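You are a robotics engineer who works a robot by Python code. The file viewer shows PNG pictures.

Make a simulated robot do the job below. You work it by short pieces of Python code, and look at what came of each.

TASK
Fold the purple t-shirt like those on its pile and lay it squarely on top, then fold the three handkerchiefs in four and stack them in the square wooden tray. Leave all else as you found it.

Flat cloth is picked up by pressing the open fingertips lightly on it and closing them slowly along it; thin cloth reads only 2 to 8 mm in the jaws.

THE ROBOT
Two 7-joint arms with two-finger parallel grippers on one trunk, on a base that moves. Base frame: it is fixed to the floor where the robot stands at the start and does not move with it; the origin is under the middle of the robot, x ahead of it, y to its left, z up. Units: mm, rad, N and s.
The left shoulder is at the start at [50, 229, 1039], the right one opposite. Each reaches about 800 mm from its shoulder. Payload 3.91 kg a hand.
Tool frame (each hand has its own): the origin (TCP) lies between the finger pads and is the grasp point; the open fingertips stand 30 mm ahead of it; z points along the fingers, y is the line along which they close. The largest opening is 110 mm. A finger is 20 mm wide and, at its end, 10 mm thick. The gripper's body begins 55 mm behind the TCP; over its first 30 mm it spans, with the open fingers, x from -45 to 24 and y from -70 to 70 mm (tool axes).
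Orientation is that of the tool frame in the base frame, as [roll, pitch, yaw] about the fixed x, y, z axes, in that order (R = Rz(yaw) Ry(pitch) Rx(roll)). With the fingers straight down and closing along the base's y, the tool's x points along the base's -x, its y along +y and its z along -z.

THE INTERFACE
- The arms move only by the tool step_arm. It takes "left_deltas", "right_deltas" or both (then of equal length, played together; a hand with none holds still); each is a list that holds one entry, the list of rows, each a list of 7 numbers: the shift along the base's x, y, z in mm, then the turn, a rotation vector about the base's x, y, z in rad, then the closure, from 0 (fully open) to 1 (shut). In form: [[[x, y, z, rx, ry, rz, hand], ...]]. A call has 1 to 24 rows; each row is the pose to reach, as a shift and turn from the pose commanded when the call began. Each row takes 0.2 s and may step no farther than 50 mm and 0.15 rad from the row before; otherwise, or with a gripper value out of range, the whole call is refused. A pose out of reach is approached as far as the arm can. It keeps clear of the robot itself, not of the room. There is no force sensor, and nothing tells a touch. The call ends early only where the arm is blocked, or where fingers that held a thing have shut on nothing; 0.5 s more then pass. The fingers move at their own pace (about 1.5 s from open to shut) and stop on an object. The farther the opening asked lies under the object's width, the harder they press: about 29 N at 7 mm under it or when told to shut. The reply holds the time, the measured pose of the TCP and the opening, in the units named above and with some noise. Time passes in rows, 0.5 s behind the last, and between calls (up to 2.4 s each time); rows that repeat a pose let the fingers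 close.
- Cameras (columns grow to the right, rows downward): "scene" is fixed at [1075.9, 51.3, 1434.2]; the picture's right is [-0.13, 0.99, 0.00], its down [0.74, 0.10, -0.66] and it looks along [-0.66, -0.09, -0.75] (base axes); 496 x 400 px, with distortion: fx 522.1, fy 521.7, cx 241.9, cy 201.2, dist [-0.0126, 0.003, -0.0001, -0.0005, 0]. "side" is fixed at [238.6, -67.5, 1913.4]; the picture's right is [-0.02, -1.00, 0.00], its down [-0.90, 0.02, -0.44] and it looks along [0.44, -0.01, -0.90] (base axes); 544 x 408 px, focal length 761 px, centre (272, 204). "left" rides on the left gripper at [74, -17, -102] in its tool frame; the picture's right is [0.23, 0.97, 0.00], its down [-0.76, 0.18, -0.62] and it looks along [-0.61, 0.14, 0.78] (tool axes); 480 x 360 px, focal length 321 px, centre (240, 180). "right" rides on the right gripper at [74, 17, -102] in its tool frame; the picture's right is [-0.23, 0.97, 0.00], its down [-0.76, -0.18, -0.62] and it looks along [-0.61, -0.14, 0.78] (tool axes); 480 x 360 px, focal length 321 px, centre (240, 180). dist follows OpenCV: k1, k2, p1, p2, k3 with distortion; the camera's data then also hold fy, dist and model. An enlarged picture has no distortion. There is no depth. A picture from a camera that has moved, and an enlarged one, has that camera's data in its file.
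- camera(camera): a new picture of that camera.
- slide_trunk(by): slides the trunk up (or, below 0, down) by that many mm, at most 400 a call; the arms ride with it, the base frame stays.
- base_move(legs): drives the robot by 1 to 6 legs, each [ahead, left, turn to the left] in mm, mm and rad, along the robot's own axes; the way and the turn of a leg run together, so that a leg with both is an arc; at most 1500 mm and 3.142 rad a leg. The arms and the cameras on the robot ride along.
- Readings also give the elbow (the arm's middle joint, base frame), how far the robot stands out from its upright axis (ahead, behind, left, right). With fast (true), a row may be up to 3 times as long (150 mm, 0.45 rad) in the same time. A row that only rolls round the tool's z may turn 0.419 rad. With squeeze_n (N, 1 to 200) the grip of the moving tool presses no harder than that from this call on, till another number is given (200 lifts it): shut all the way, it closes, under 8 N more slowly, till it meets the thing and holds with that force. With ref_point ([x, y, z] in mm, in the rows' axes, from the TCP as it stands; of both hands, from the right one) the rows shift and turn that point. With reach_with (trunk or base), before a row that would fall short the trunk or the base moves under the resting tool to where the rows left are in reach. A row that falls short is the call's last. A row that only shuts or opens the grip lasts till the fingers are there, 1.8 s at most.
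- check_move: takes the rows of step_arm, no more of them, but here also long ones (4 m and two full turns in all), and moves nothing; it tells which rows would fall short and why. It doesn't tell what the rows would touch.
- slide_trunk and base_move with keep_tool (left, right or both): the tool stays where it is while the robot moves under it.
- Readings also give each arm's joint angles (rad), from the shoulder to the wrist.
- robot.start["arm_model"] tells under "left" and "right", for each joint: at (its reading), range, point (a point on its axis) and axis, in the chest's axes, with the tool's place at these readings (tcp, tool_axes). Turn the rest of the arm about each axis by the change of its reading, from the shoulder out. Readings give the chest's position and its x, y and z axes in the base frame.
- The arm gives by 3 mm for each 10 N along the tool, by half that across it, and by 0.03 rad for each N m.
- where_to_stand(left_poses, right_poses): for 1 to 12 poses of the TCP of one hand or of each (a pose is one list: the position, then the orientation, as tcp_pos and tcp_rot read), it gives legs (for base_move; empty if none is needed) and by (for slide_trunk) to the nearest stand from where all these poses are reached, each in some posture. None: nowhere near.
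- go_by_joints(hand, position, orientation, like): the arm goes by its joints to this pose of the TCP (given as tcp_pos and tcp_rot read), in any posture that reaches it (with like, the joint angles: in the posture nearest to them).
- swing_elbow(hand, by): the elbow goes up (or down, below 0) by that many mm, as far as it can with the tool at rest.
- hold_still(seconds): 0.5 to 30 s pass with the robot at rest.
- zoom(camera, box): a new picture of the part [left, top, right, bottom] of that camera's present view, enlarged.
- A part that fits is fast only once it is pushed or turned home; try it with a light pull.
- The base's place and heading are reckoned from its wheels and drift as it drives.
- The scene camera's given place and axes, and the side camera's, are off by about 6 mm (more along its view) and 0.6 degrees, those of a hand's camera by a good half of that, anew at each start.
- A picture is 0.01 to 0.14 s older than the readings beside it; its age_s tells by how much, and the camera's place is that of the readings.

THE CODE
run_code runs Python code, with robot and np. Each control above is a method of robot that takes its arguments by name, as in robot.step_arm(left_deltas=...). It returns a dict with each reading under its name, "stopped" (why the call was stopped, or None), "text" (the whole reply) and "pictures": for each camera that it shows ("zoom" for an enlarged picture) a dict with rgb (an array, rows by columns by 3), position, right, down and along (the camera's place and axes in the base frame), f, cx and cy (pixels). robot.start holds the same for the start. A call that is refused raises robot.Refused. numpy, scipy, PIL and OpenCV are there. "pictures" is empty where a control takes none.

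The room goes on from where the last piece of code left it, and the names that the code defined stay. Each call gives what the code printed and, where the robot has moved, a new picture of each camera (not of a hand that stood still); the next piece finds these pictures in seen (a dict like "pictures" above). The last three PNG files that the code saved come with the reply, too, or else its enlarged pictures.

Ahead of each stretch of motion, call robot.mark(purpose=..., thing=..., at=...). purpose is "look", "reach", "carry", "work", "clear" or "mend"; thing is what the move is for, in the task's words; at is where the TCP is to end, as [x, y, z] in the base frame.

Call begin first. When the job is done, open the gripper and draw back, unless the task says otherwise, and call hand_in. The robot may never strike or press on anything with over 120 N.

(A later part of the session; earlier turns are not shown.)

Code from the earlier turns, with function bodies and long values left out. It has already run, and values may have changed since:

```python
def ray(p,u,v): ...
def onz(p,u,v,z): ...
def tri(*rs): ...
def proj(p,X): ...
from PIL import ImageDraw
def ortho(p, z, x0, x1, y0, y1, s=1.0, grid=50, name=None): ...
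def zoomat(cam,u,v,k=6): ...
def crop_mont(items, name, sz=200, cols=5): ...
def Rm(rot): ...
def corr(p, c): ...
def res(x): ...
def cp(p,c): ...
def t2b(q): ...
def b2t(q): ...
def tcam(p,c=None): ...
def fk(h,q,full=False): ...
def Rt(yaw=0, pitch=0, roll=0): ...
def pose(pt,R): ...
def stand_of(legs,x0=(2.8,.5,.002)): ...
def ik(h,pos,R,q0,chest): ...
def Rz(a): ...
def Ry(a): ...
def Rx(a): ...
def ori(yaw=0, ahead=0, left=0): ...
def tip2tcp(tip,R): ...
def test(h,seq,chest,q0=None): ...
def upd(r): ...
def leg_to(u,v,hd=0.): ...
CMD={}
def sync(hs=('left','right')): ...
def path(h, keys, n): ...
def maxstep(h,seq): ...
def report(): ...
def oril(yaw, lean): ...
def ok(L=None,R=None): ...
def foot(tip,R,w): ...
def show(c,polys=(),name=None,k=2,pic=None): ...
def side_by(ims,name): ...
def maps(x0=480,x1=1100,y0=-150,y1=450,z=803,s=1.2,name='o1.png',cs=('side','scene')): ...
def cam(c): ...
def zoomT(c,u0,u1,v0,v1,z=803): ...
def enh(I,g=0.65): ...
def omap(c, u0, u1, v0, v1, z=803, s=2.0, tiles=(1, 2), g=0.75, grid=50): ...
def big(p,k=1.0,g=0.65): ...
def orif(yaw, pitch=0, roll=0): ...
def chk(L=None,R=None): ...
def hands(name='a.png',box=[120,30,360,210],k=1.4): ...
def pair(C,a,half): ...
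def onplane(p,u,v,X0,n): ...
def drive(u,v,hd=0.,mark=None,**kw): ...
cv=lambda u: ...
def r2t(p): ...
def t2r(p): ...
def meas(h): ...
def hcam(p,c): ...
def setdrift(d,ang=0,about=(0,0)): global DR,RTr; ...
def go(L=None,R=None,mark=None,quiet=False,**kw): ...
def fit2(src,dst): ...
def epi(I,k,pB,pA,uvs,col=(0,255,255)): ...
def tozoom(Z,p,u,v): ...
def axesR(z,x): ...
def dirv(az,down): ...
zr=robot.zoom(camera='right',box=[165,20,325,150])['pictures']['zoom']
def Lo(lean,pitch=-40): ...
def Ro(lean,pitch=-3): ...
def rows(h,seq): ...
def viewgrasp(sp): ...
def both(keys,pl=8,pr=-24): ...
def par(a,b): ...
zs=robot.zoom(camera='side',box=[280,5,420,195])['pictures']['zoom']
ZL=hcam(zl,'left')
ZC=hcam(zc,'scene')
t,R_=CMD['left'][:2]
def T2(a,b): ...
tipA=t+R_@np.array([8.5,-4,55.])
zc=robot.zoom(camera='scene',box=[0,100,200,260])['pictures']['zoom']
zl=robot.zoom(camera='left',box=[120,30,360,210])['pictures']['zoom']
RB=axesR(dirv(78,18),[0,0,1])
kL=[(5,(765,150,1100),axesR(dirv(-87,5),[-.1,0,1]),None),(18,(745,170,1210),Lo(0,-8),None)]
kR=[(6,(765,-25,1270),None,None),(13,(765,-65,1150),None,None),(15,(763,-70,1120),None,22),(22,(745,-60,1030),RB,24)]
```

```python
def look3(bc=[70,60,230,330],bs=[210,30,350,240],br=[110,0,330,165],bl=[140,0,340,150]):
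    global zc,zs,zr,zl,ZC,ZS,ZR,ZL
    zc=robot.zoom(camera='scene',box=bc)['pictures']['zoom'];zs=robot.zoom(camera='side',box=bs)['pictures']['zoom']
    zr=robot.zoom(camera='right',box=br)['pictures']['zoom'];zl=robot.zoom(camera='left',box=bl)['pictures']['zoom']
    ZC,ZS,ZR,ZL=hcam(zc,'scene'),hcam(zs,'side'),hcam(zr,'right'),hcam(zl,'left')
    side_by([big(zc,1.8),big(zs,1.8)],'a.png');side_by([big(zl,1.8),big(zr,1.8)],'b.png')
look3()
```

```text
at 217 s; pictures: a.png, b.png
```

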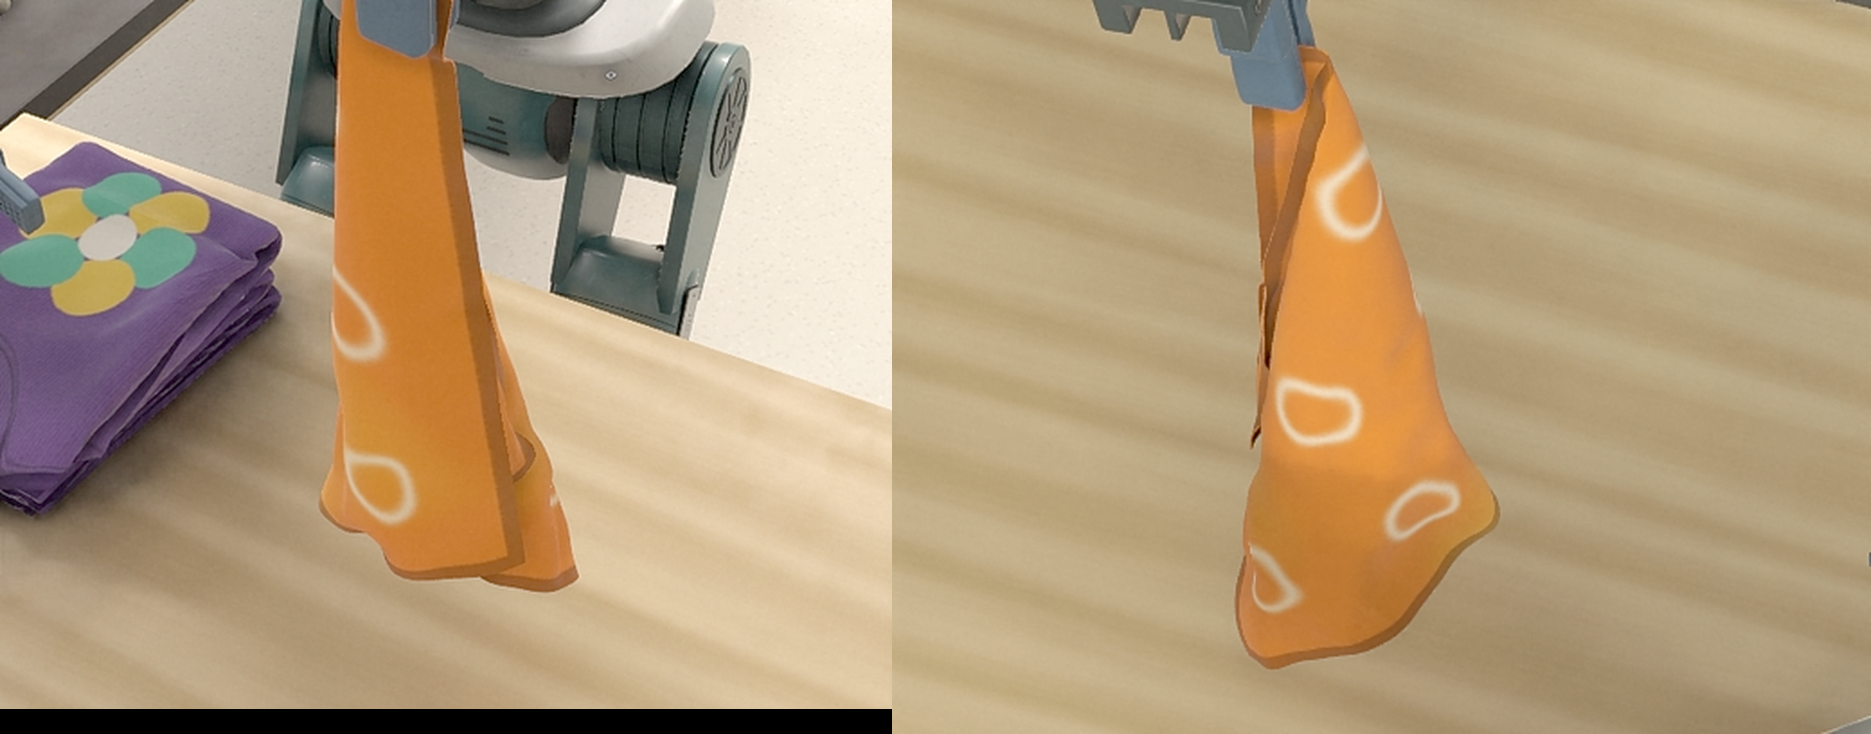

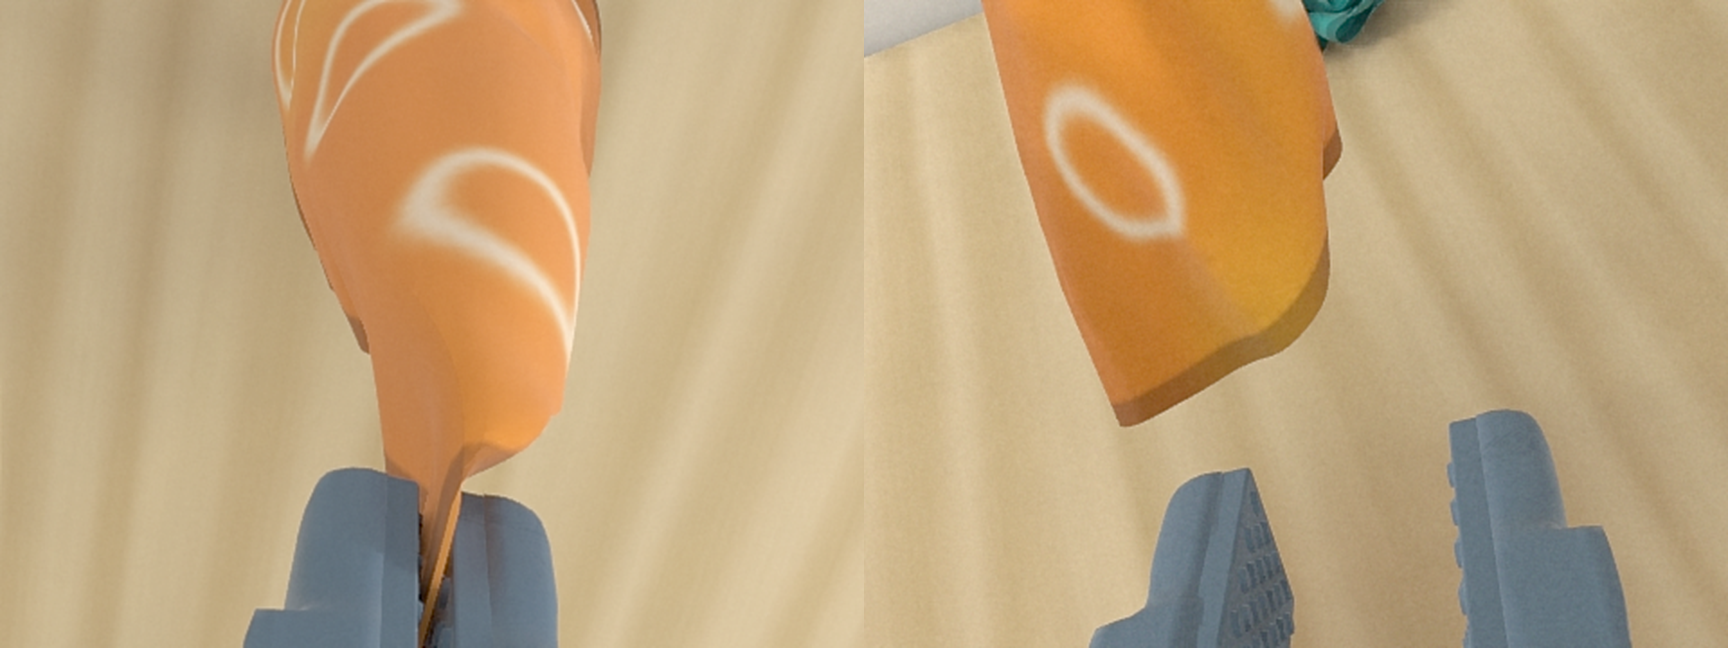

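```python
look3(bc=[90,170,210,320],bs=[220,100,340,240],br=[120,0,280,120])
```

```text
at 219 s; pictures: a.png, b.png
```

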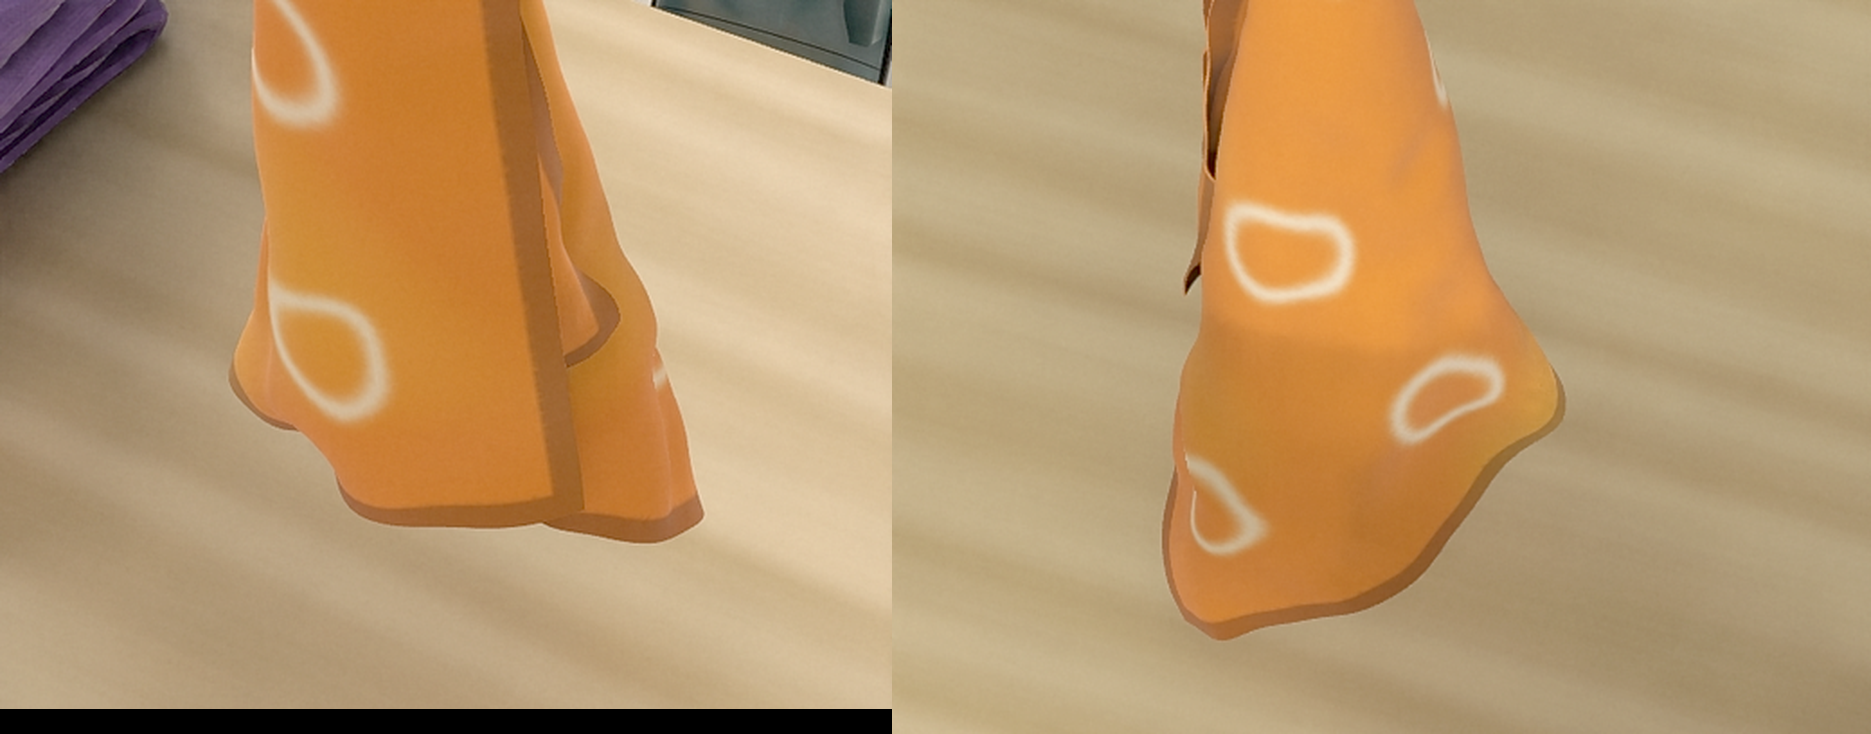

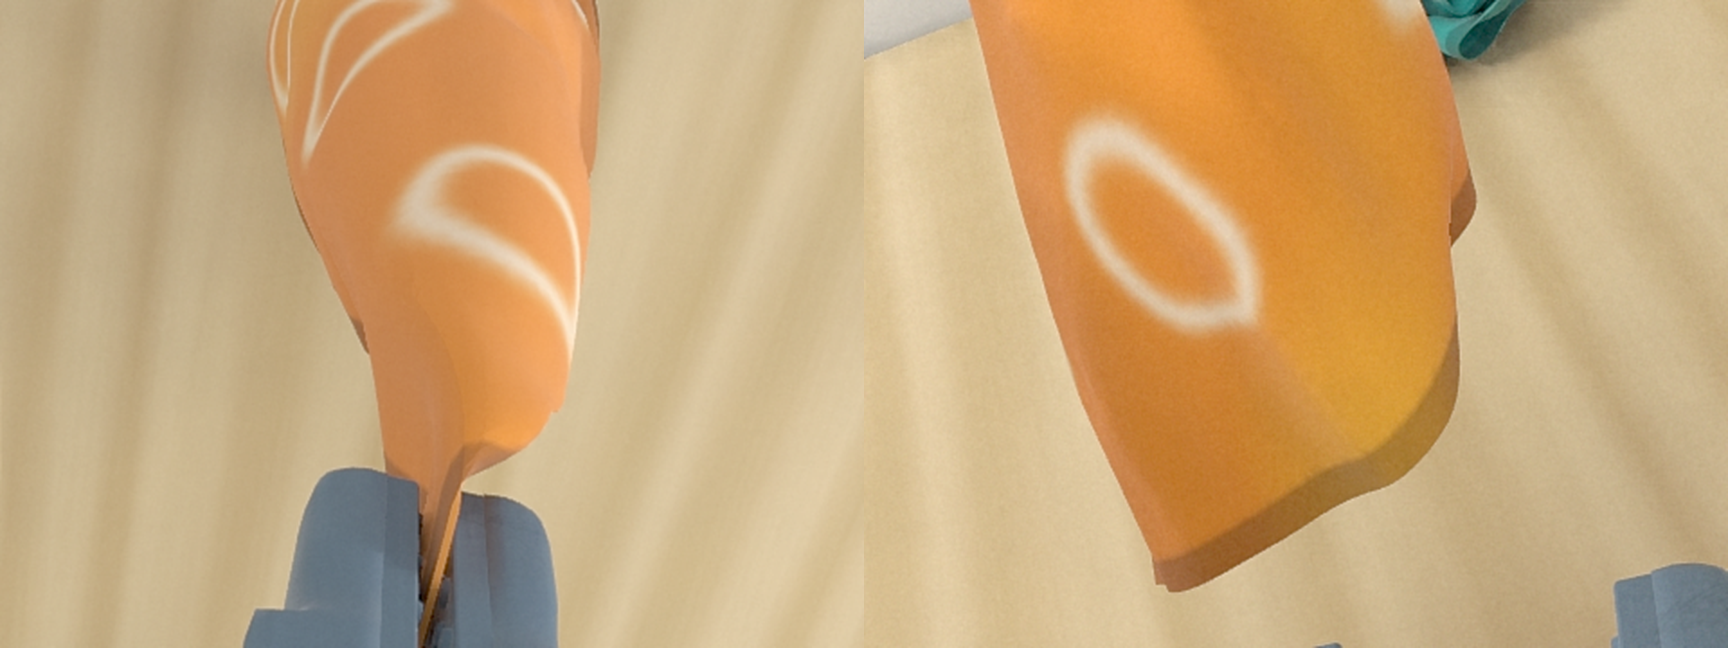

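```python
X,e=tri(ray(ZC,582/1.8,510/1.8),ray(ZS,(1186-892)/1.8,292/1.8));print('C',X,e)
X,e=tri(ray(ZC,620/1.8,315/1.8),ray(ZS,(1208-892)/1.8,175/1.8));print('B?',X,e)
for az in(30,45,60):
  for T in((810,200,1225),(790,240,1225)):
    RL_=orif(az,68);d=dirv(az,0);RB=axesR(dirv(az+10,10),[0,0,1]);Bp=np.array(T)-20*d+[0,0,-240]
    kL=[(13,T,RL_,None)];kR=[(13,Bp-110*RB[:,2],RB,None),(18,Bp+10*RB[:,2],None,None)]
    print(az,T,ok(kL,kR))
```

```text
C [753.8 189.1 950.3] [4.0, 4.0]
B? [ 747.6  189.7 1017.2] [6.4, 6.4]
30 (810, 200, 1225) True
30 (790, 240, 1225) True
45 (810, 200, 1225) True
45 (790, 240, 1225) True
60 (810, 200, 1225) True
60 (790, 240, 1225) True
at 219 s; pictures: scene, side
```

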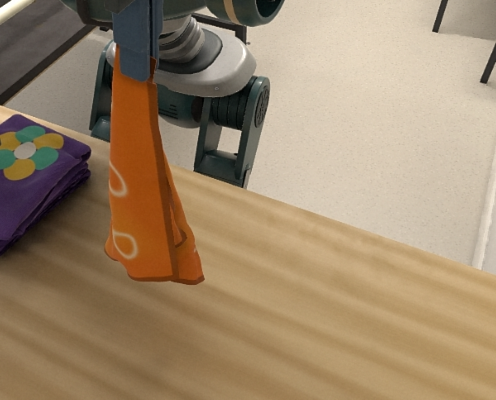

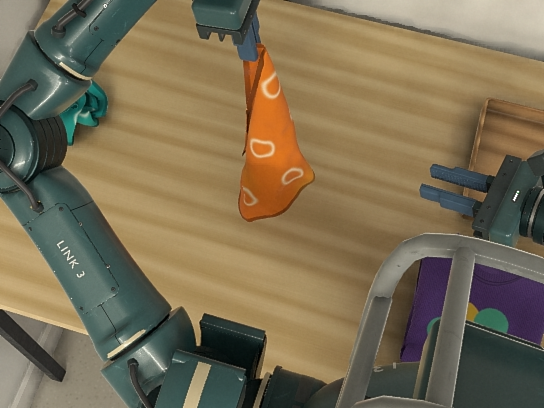

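```python
az=60;T=(780,215,1235);RL_=orif(az,70);d=dirv(az,0);RB=axesR(dirv(az+10,10),[0,0,1]);Bp=np.array(T)-20*d+[0,0,-240]
kL=[(12,T,RL_,None)];kR=[(12,Bp-140*RB[:,2],RB,24)]
if ok(kL,kR): go(kL,kR,mark=('reach','orange handkerchief: second corner','right'))
```

```text
left tip [ 779.8  215.4 1235.2] err [-0.2  0.4  0.2] rot err 0.2 w 1.8 q [2.669, 0.585, -2.255, 2.023, 1.295, -1.911, 1.984]
right tip [ 723.5   68.6 1019.3] err [ 0.6  0.5 -0. ] rot err 0.0 w 22.4 q [0.859, 0.298, -1.157, 2.061, -2.608, 0.656, 0.433]
elbows [ 504.3  276.8 1368. ] [ 614.8 -411.9  944.9]
at 222 s; pictures: scene, right, left, side
```

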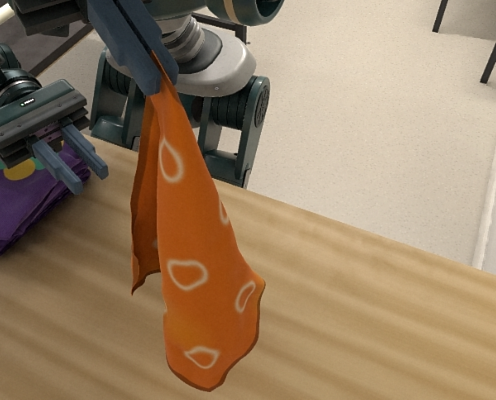

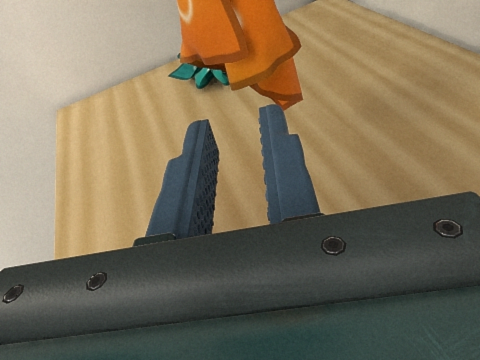

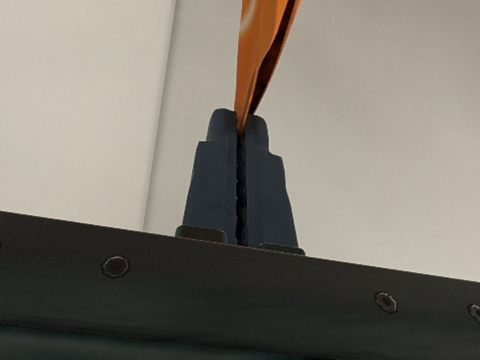

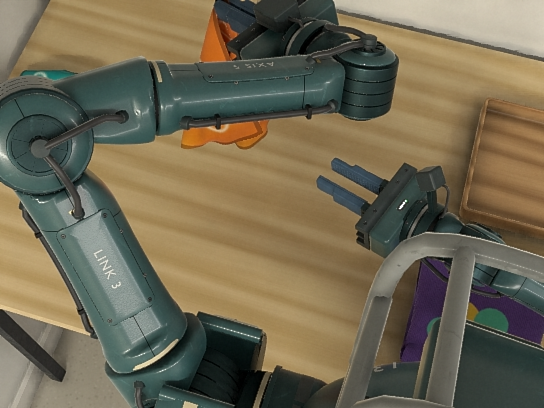

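```python
look3(bc=[100,140,290,380],bs=[170,20,330,230],br=[100,0,380,210],bl=[0,0,480,360])
```

```text
at 223 s; pictures: a.png, b.png
```

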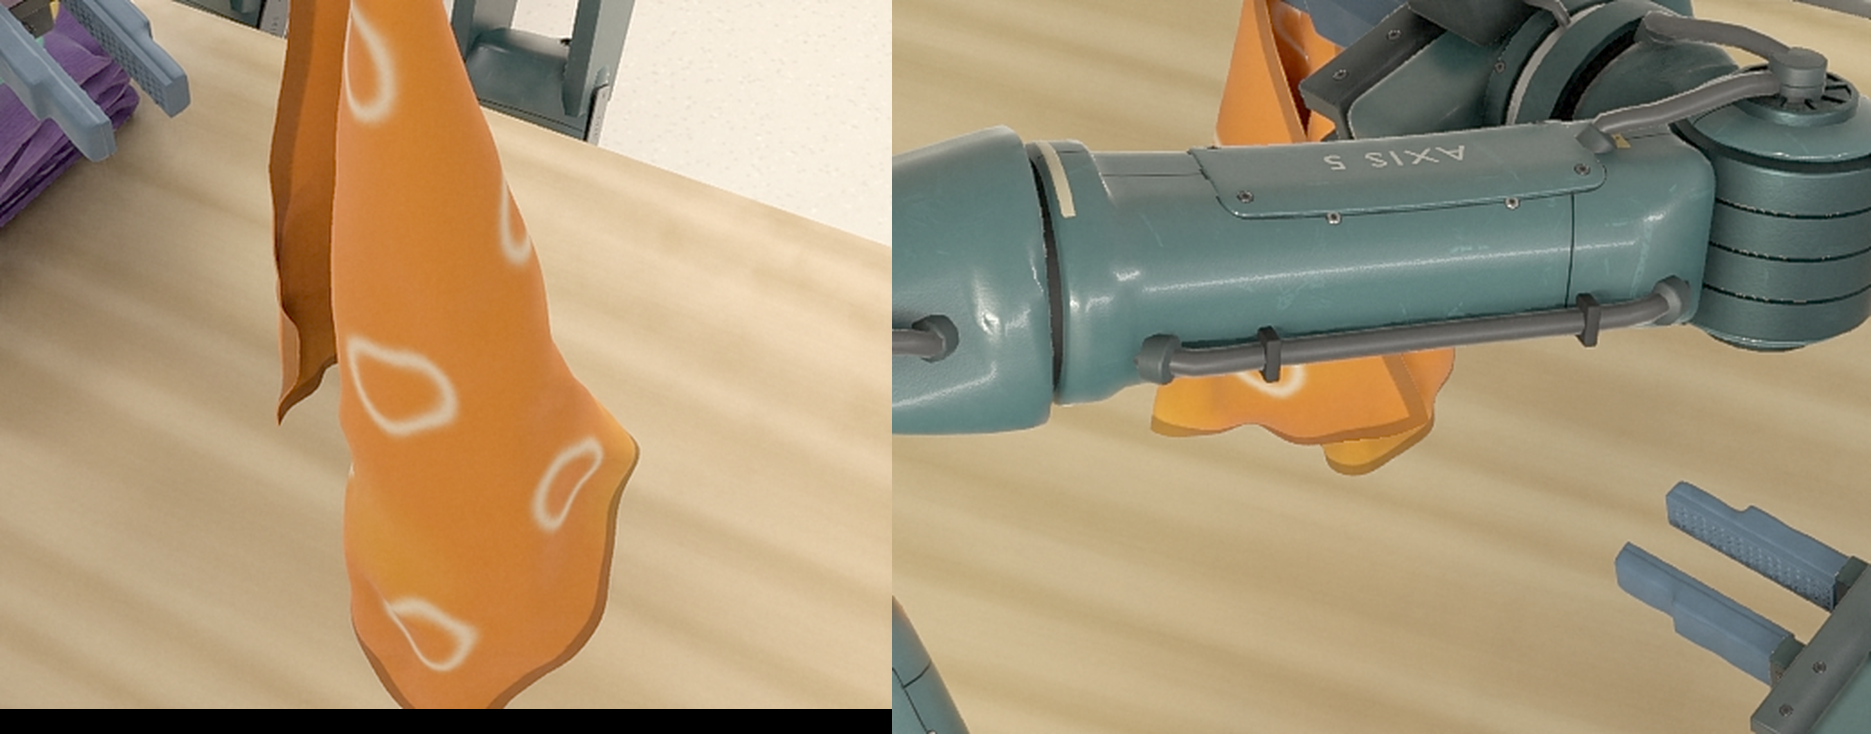

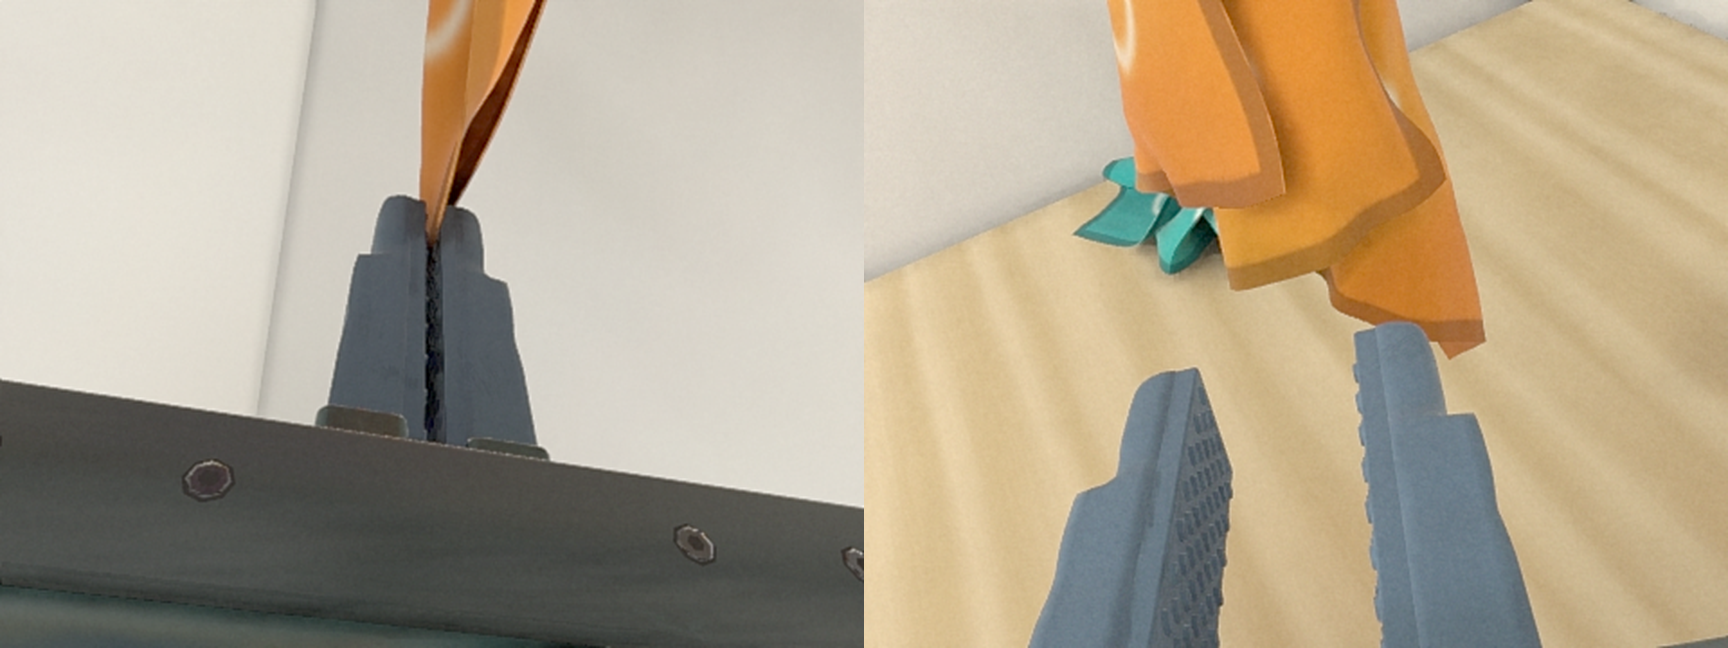

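```python
look3(bc=[110,180,290,400],bs=[175,100,285,165],br=[160,0,320,120],bl=[140,0,340,150])
print(zs['rgb'].shape,zr['rgb'].shape)
```

```text
(408, 544, 3) (360, 480, 3)
at 225 s; pictures: a.png, b.png
```

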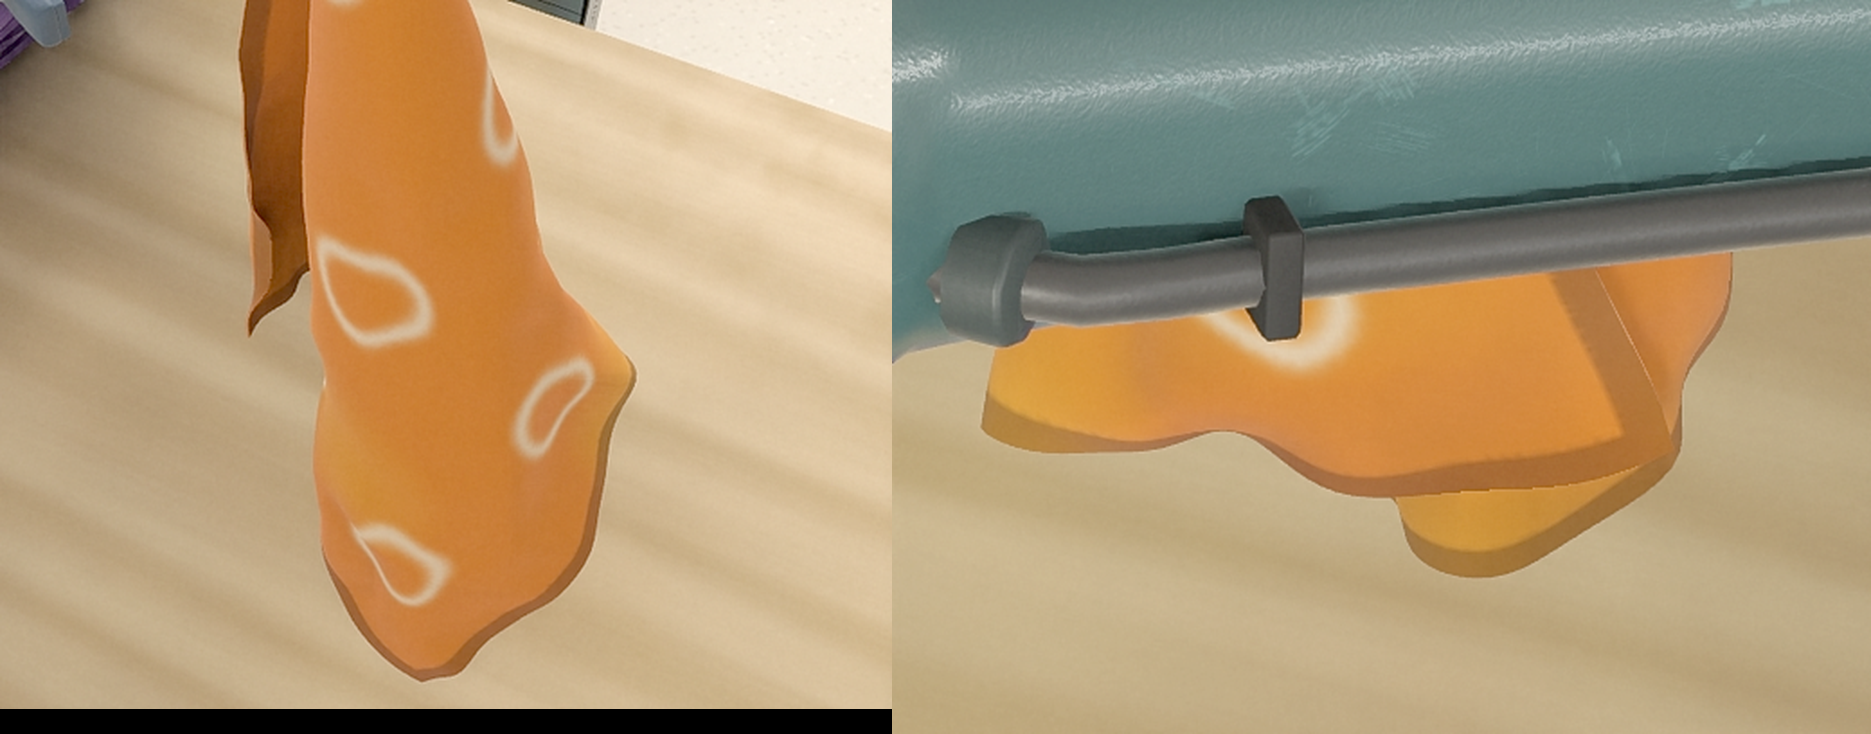

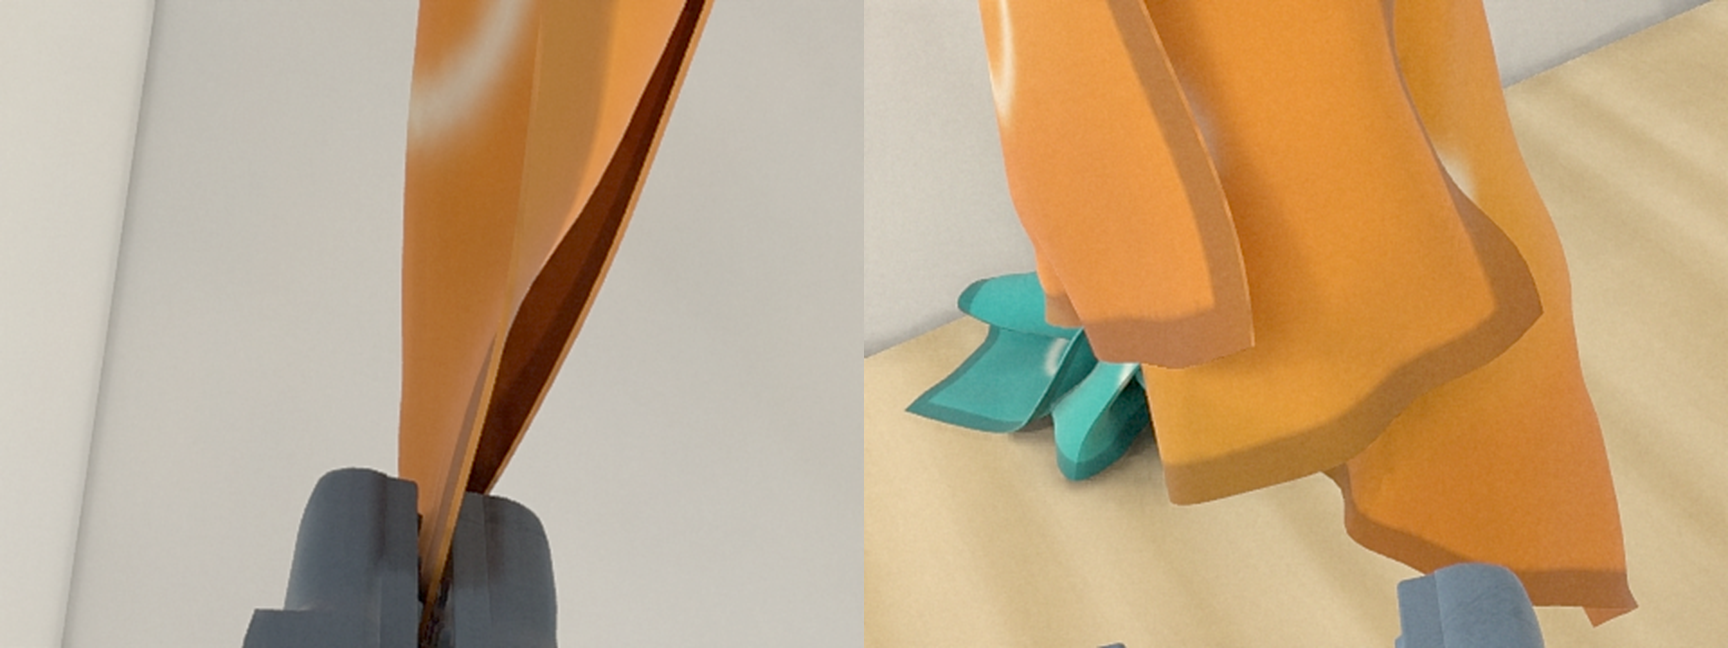

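```python
k=1.8;rp=lambda x,y:((x-864)/k,y/k)
X,e=tri(ray(ZR,*rp(1253,346)),ray(ZC,249/k,336/k),ray(ZS,(1672-892)/k,460/k));print('C',X,e)
def epi2(I,k,pB,pA,uvs,ds=np.arange(180,420,20),col=(0,255,255)):
    d=ImageDraw.Draw(I)
    for uv in uvs:
        o,dd=ray(pA,*uv);X=np.array([o+dd*s for s in ds]);q=proj(pB,X)*k
        d.line([tuple(a) for a in q],fill=col,width=1)
        for z,a in zip(ds,q): d.text((a[0],a[1]),str(z),fill=col)
    return I
uv=[rp(1542,312),rp(1180,503),rp(1400,410)]
side_by([epi2(big(zc,k),k,ZC,ZR,uv),epi2(big(zs,k),k,ZS,ZR,uv)],'a.png')
o,dd=ray(ZR,*uv[0]);A_=np.array(CMD['left'][0])+CMD['left'][1]@np.array([-12,0,-18.])
for s in range(220,340,20): X=o+dd*s;print(s,X.round(),np.linalg.norm(X-A_).round())
```

```text
C [771.8 169.  981.7] [19.9, 22.9, 8.5]
220 [ 780.  127. 1010.] 254.0
240 [ 787.  143. 1000.] 260.0
260 [794. 159. 991.] 266.0
280 [801. 175. 981.] 274.0
300 [808. 191. 971.] 284.0
320 [816. 207. 962.] 294.0
at 225 s; pictures: a.png
```

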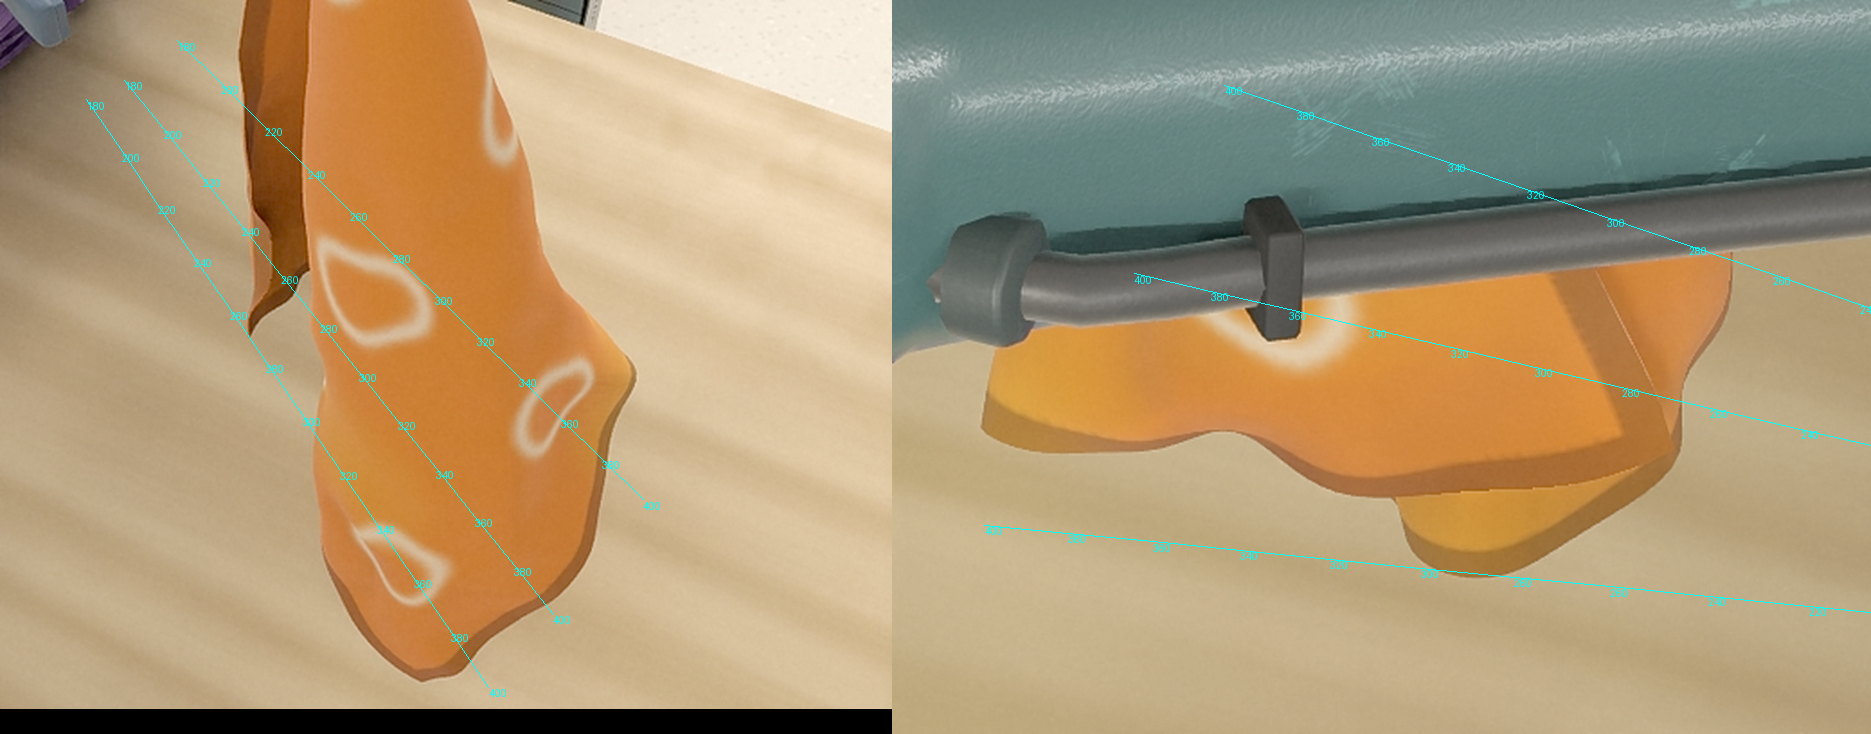

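```python
rs={'rC':ray(ZR,*rp(1253,346)),'rB':ray(ZR,*rp(1542,312)),'rLobe':ray(ZR,*rp(1180,503)),'rD':ray(ZR,*rp(1637,606)),'rD2':ray(ZR,*rp(1595,627)),'rL':ray(ZR,*rp(1050,320))}
cs={'cA':ray(ZC,249/k,336/k),'cBot':ray(ZC,425/k,682/k),'cLobe':ray(ZC,635/k,375/k)}
ss={'sC':ray(ZS,(1672-892)/k,460/k),'sL':ray(ZS,(982-892)/k,430/k),'sLobe':ray(ZS,(1480-892)/k,575/k),'sR':ray(ZS,(1730-892)/k,290/k)}
for a,b in((rs,cs),(rs,ss),(cs,ss)):
    for i in a:
        for j in b:
            X,e=tri(a[i],b[j])
            if e[0]<7: print(i,j,X.round(),e[0],np.linalg.norm(X-A_).round())
print(A_)
```

```text
rB cA [798. 167. 986.] 0.1 270.0
rD cBot [838. 237. 869.] 4.5 391.0
rD2 cA [785. 147. 948.] 5.6 310.0
rD2 cBot [832. 238. 864.] 0.0 394.0
rL cLobe [745. 276. 961.] 0.9 302.0
rC sC [ 753.  163. 1001.] 1.0 256.0
rB sR [795. 165. 986.] 2.3 270.0
rLobe sLobe [743. 192. 965.] 0.1 289.0
rD sC [808. 178. 914.] 6.7 341.0
rD2 sC [802. 178. 916.] 2.9 339.0
rL sC [ 734.  158. 1021.] 6.0 239.0
rL sL [746. 276. 962.] 1.5 301.0
rL sLobe [ 729.  185. 1002.] 4.5 255.0
cA sR [795. 166. 981.] 0.6 275.0
cBot sLobe [819. 224. 817.] 3.2 438.0
cLobe sL [747. 276. 962.] 0.1 300.0
[ 773.6  203.9 1252.4]
at 225 s; pictures: none, as the robot has not moved
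```

```python
for a,b,c in(((1542,312),(249,336),(1730,290)),((1470,200),(268,228),None),((1430,378),(297,292),(1683,385)),((1345,465),None,(1675,455))):
    r_=[ray(ZR,*rp(*a))]
    if b:r_.append(ray(ZC,b[0]/k,b[1]/k))
    if c:r_.append(ray(ZS,(c[0]-892)/k,c[1]/k))
    print(tri(*r_))
B=np.array([797,166,985.]);TL=np.array(CMD['left'][0]);Q=Rz(-30)
B1=A_+Q@(B-A_);TL1=A_+Q@(TL-A_)
RB=axesR(dirv(98,12),[0,0,1]);tipB=B1-RB@np.array([-12,0,-18.])
kL=[(6,TL1,orif(30,70),None)];kR=[(9,tipB-65*RB[:,2],RB,22)]
print(B1,tipB,ok(kL,kR+[(13,tipB,None,None)]))
```

```text
(array([796.2, 166.2, 984.4]), [2.2, 0.7, 2.5])
(array([ 780.7,  161.5, 1011.6]), [6.4, 6.4])
(array([777.2, 169. , 981.9]), [2.7, 2.2, 1.4])
(array([764.8, 166.3, 976.8]), [1.3, 1.3])
[774.9 159.4 985. ] [772.1 179.3 993. ] True
at 225 s; pictures: scene, side
```

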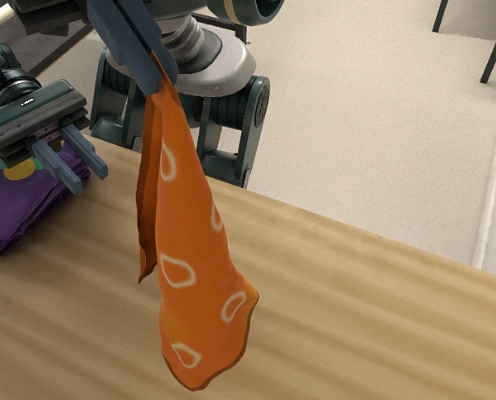

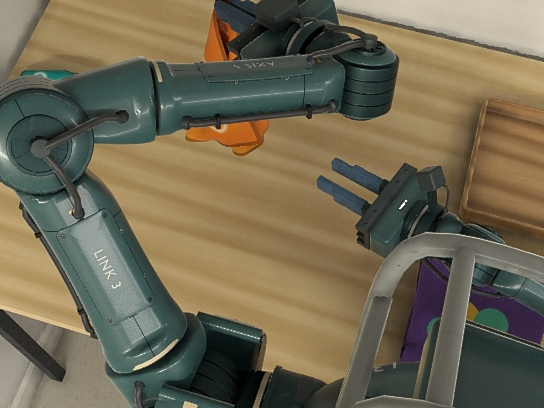

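```python
Q=Rz(-62);B1=A_+Q@(B-A_);TL1=A_+Q@(TL-A_)
RB=axesR(dirv(104,12),[0,0,1]);tipB=B1-RB@np.array([-12,0,-18.])
kL=[(10,TL1,orif(-2,70),None)];kR=[(10,tipB-75*RB[:,2],RB,22)]
print(B1,tipB)
if ok(kL,kR+[(14,tipB,None,None)]): go(kL,kR,mark=('reach','orange handkerchief: second corner','right'))
```

```text
[751.1 165.4 985. ] [746.3 184.9 993. ]
left tip [ 786.   204.4 1235.3] err [-0.4  0.9  0.3] rot err 0.2 w 1.8 q [2.585, 1.44, -1.902, 2.302, 1.199, -1.162, 0.918]
right tip [ 764.   113.9 1009.1] err [-0.   0.1  0.5] rot err 0.3 w 22.4 q [1.138, 0.105, -1.201, 1.312, -0.979, 0.812, -1.114]
elbows [ 405.9  422.  1183. ] [ 665.3 -351.9 1012.9]
at 227 s; pictures: scene, right, left, side
```

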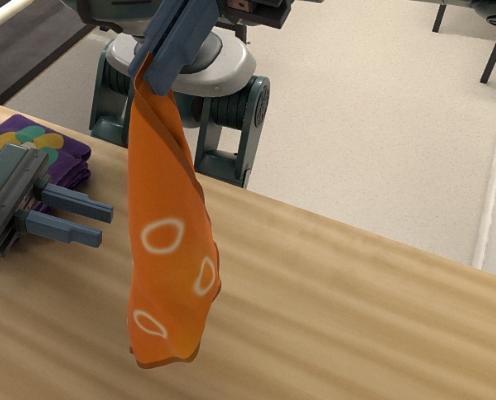

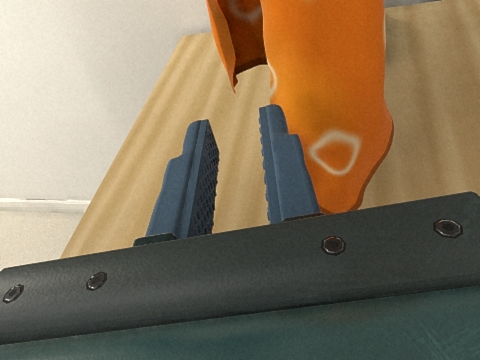

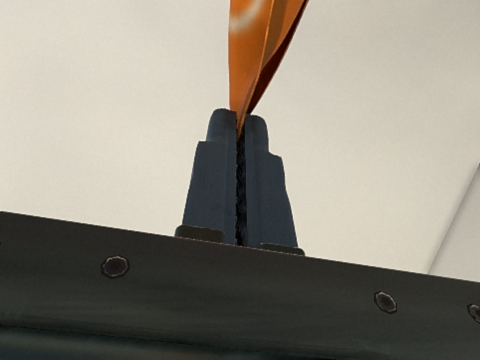

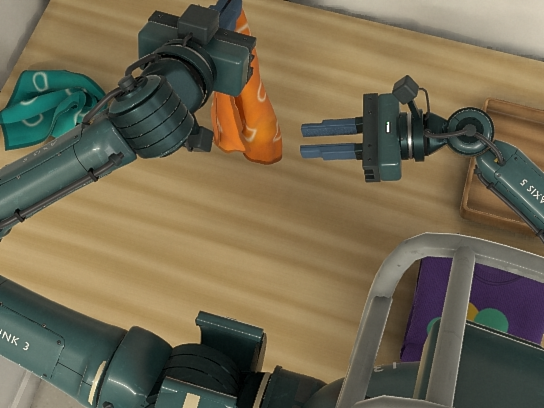

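```python
look3(bc=[70,170,230,330],bs=[190,70,330,175],br=[150,0,350,150],bl=[140,0,340,150])
```

```text
at 228 s; pictures: a.png, b.png
```

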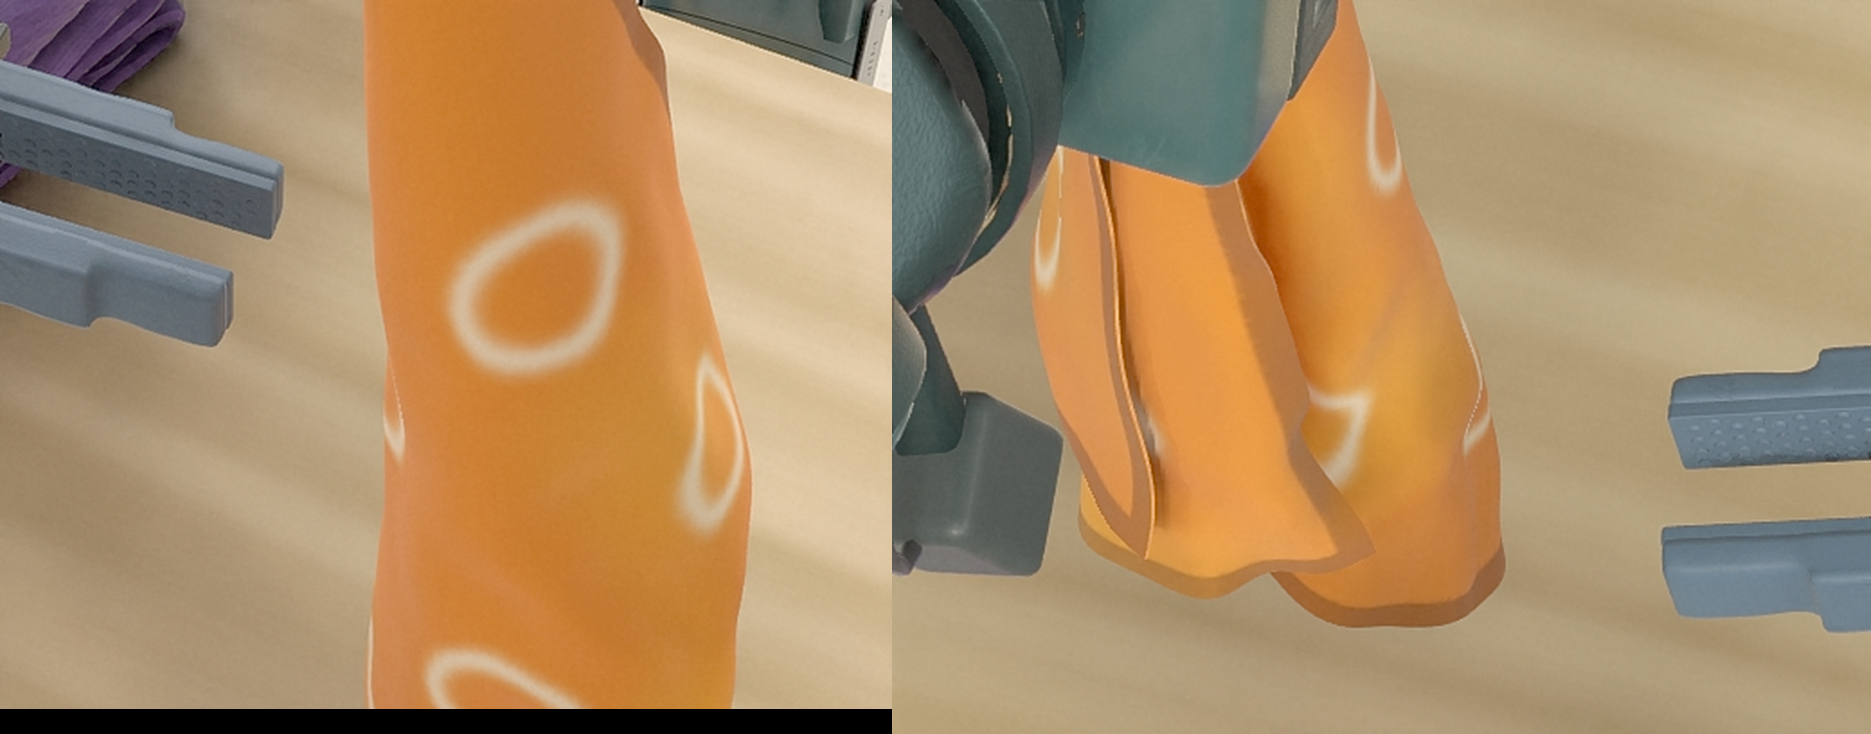

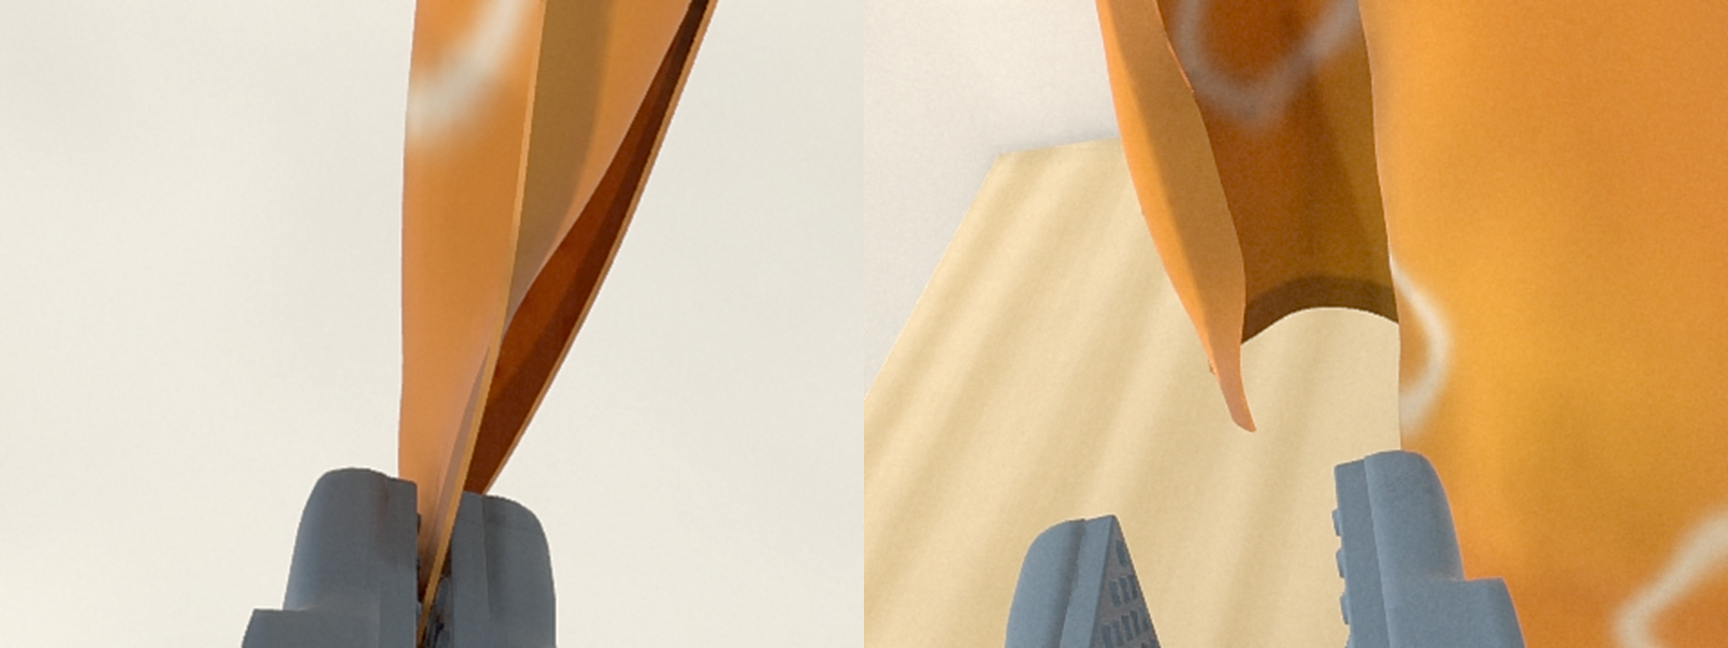

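```python
t,R_=CMD['right'][:2]
X,e=tri(ray(ZR,*rp(1255,431)),ray(ZS,(1376-892)/k,552/k));print(X,e,(X-t)@R_)
look3(bc=[70,170,230,330],bs=[190,70,330,175],br=[150,0,350,150],bl=[140,0,340,150])
side_by([big(zr,1.8),big(zs,1.8)],'a.png');import os;os.remove('b.png')
```

```text
[750.6 167.5 985.5] [0.8, 0.8] [-11.1   0.   59. ]
at 228 s; pictures: a.png
```

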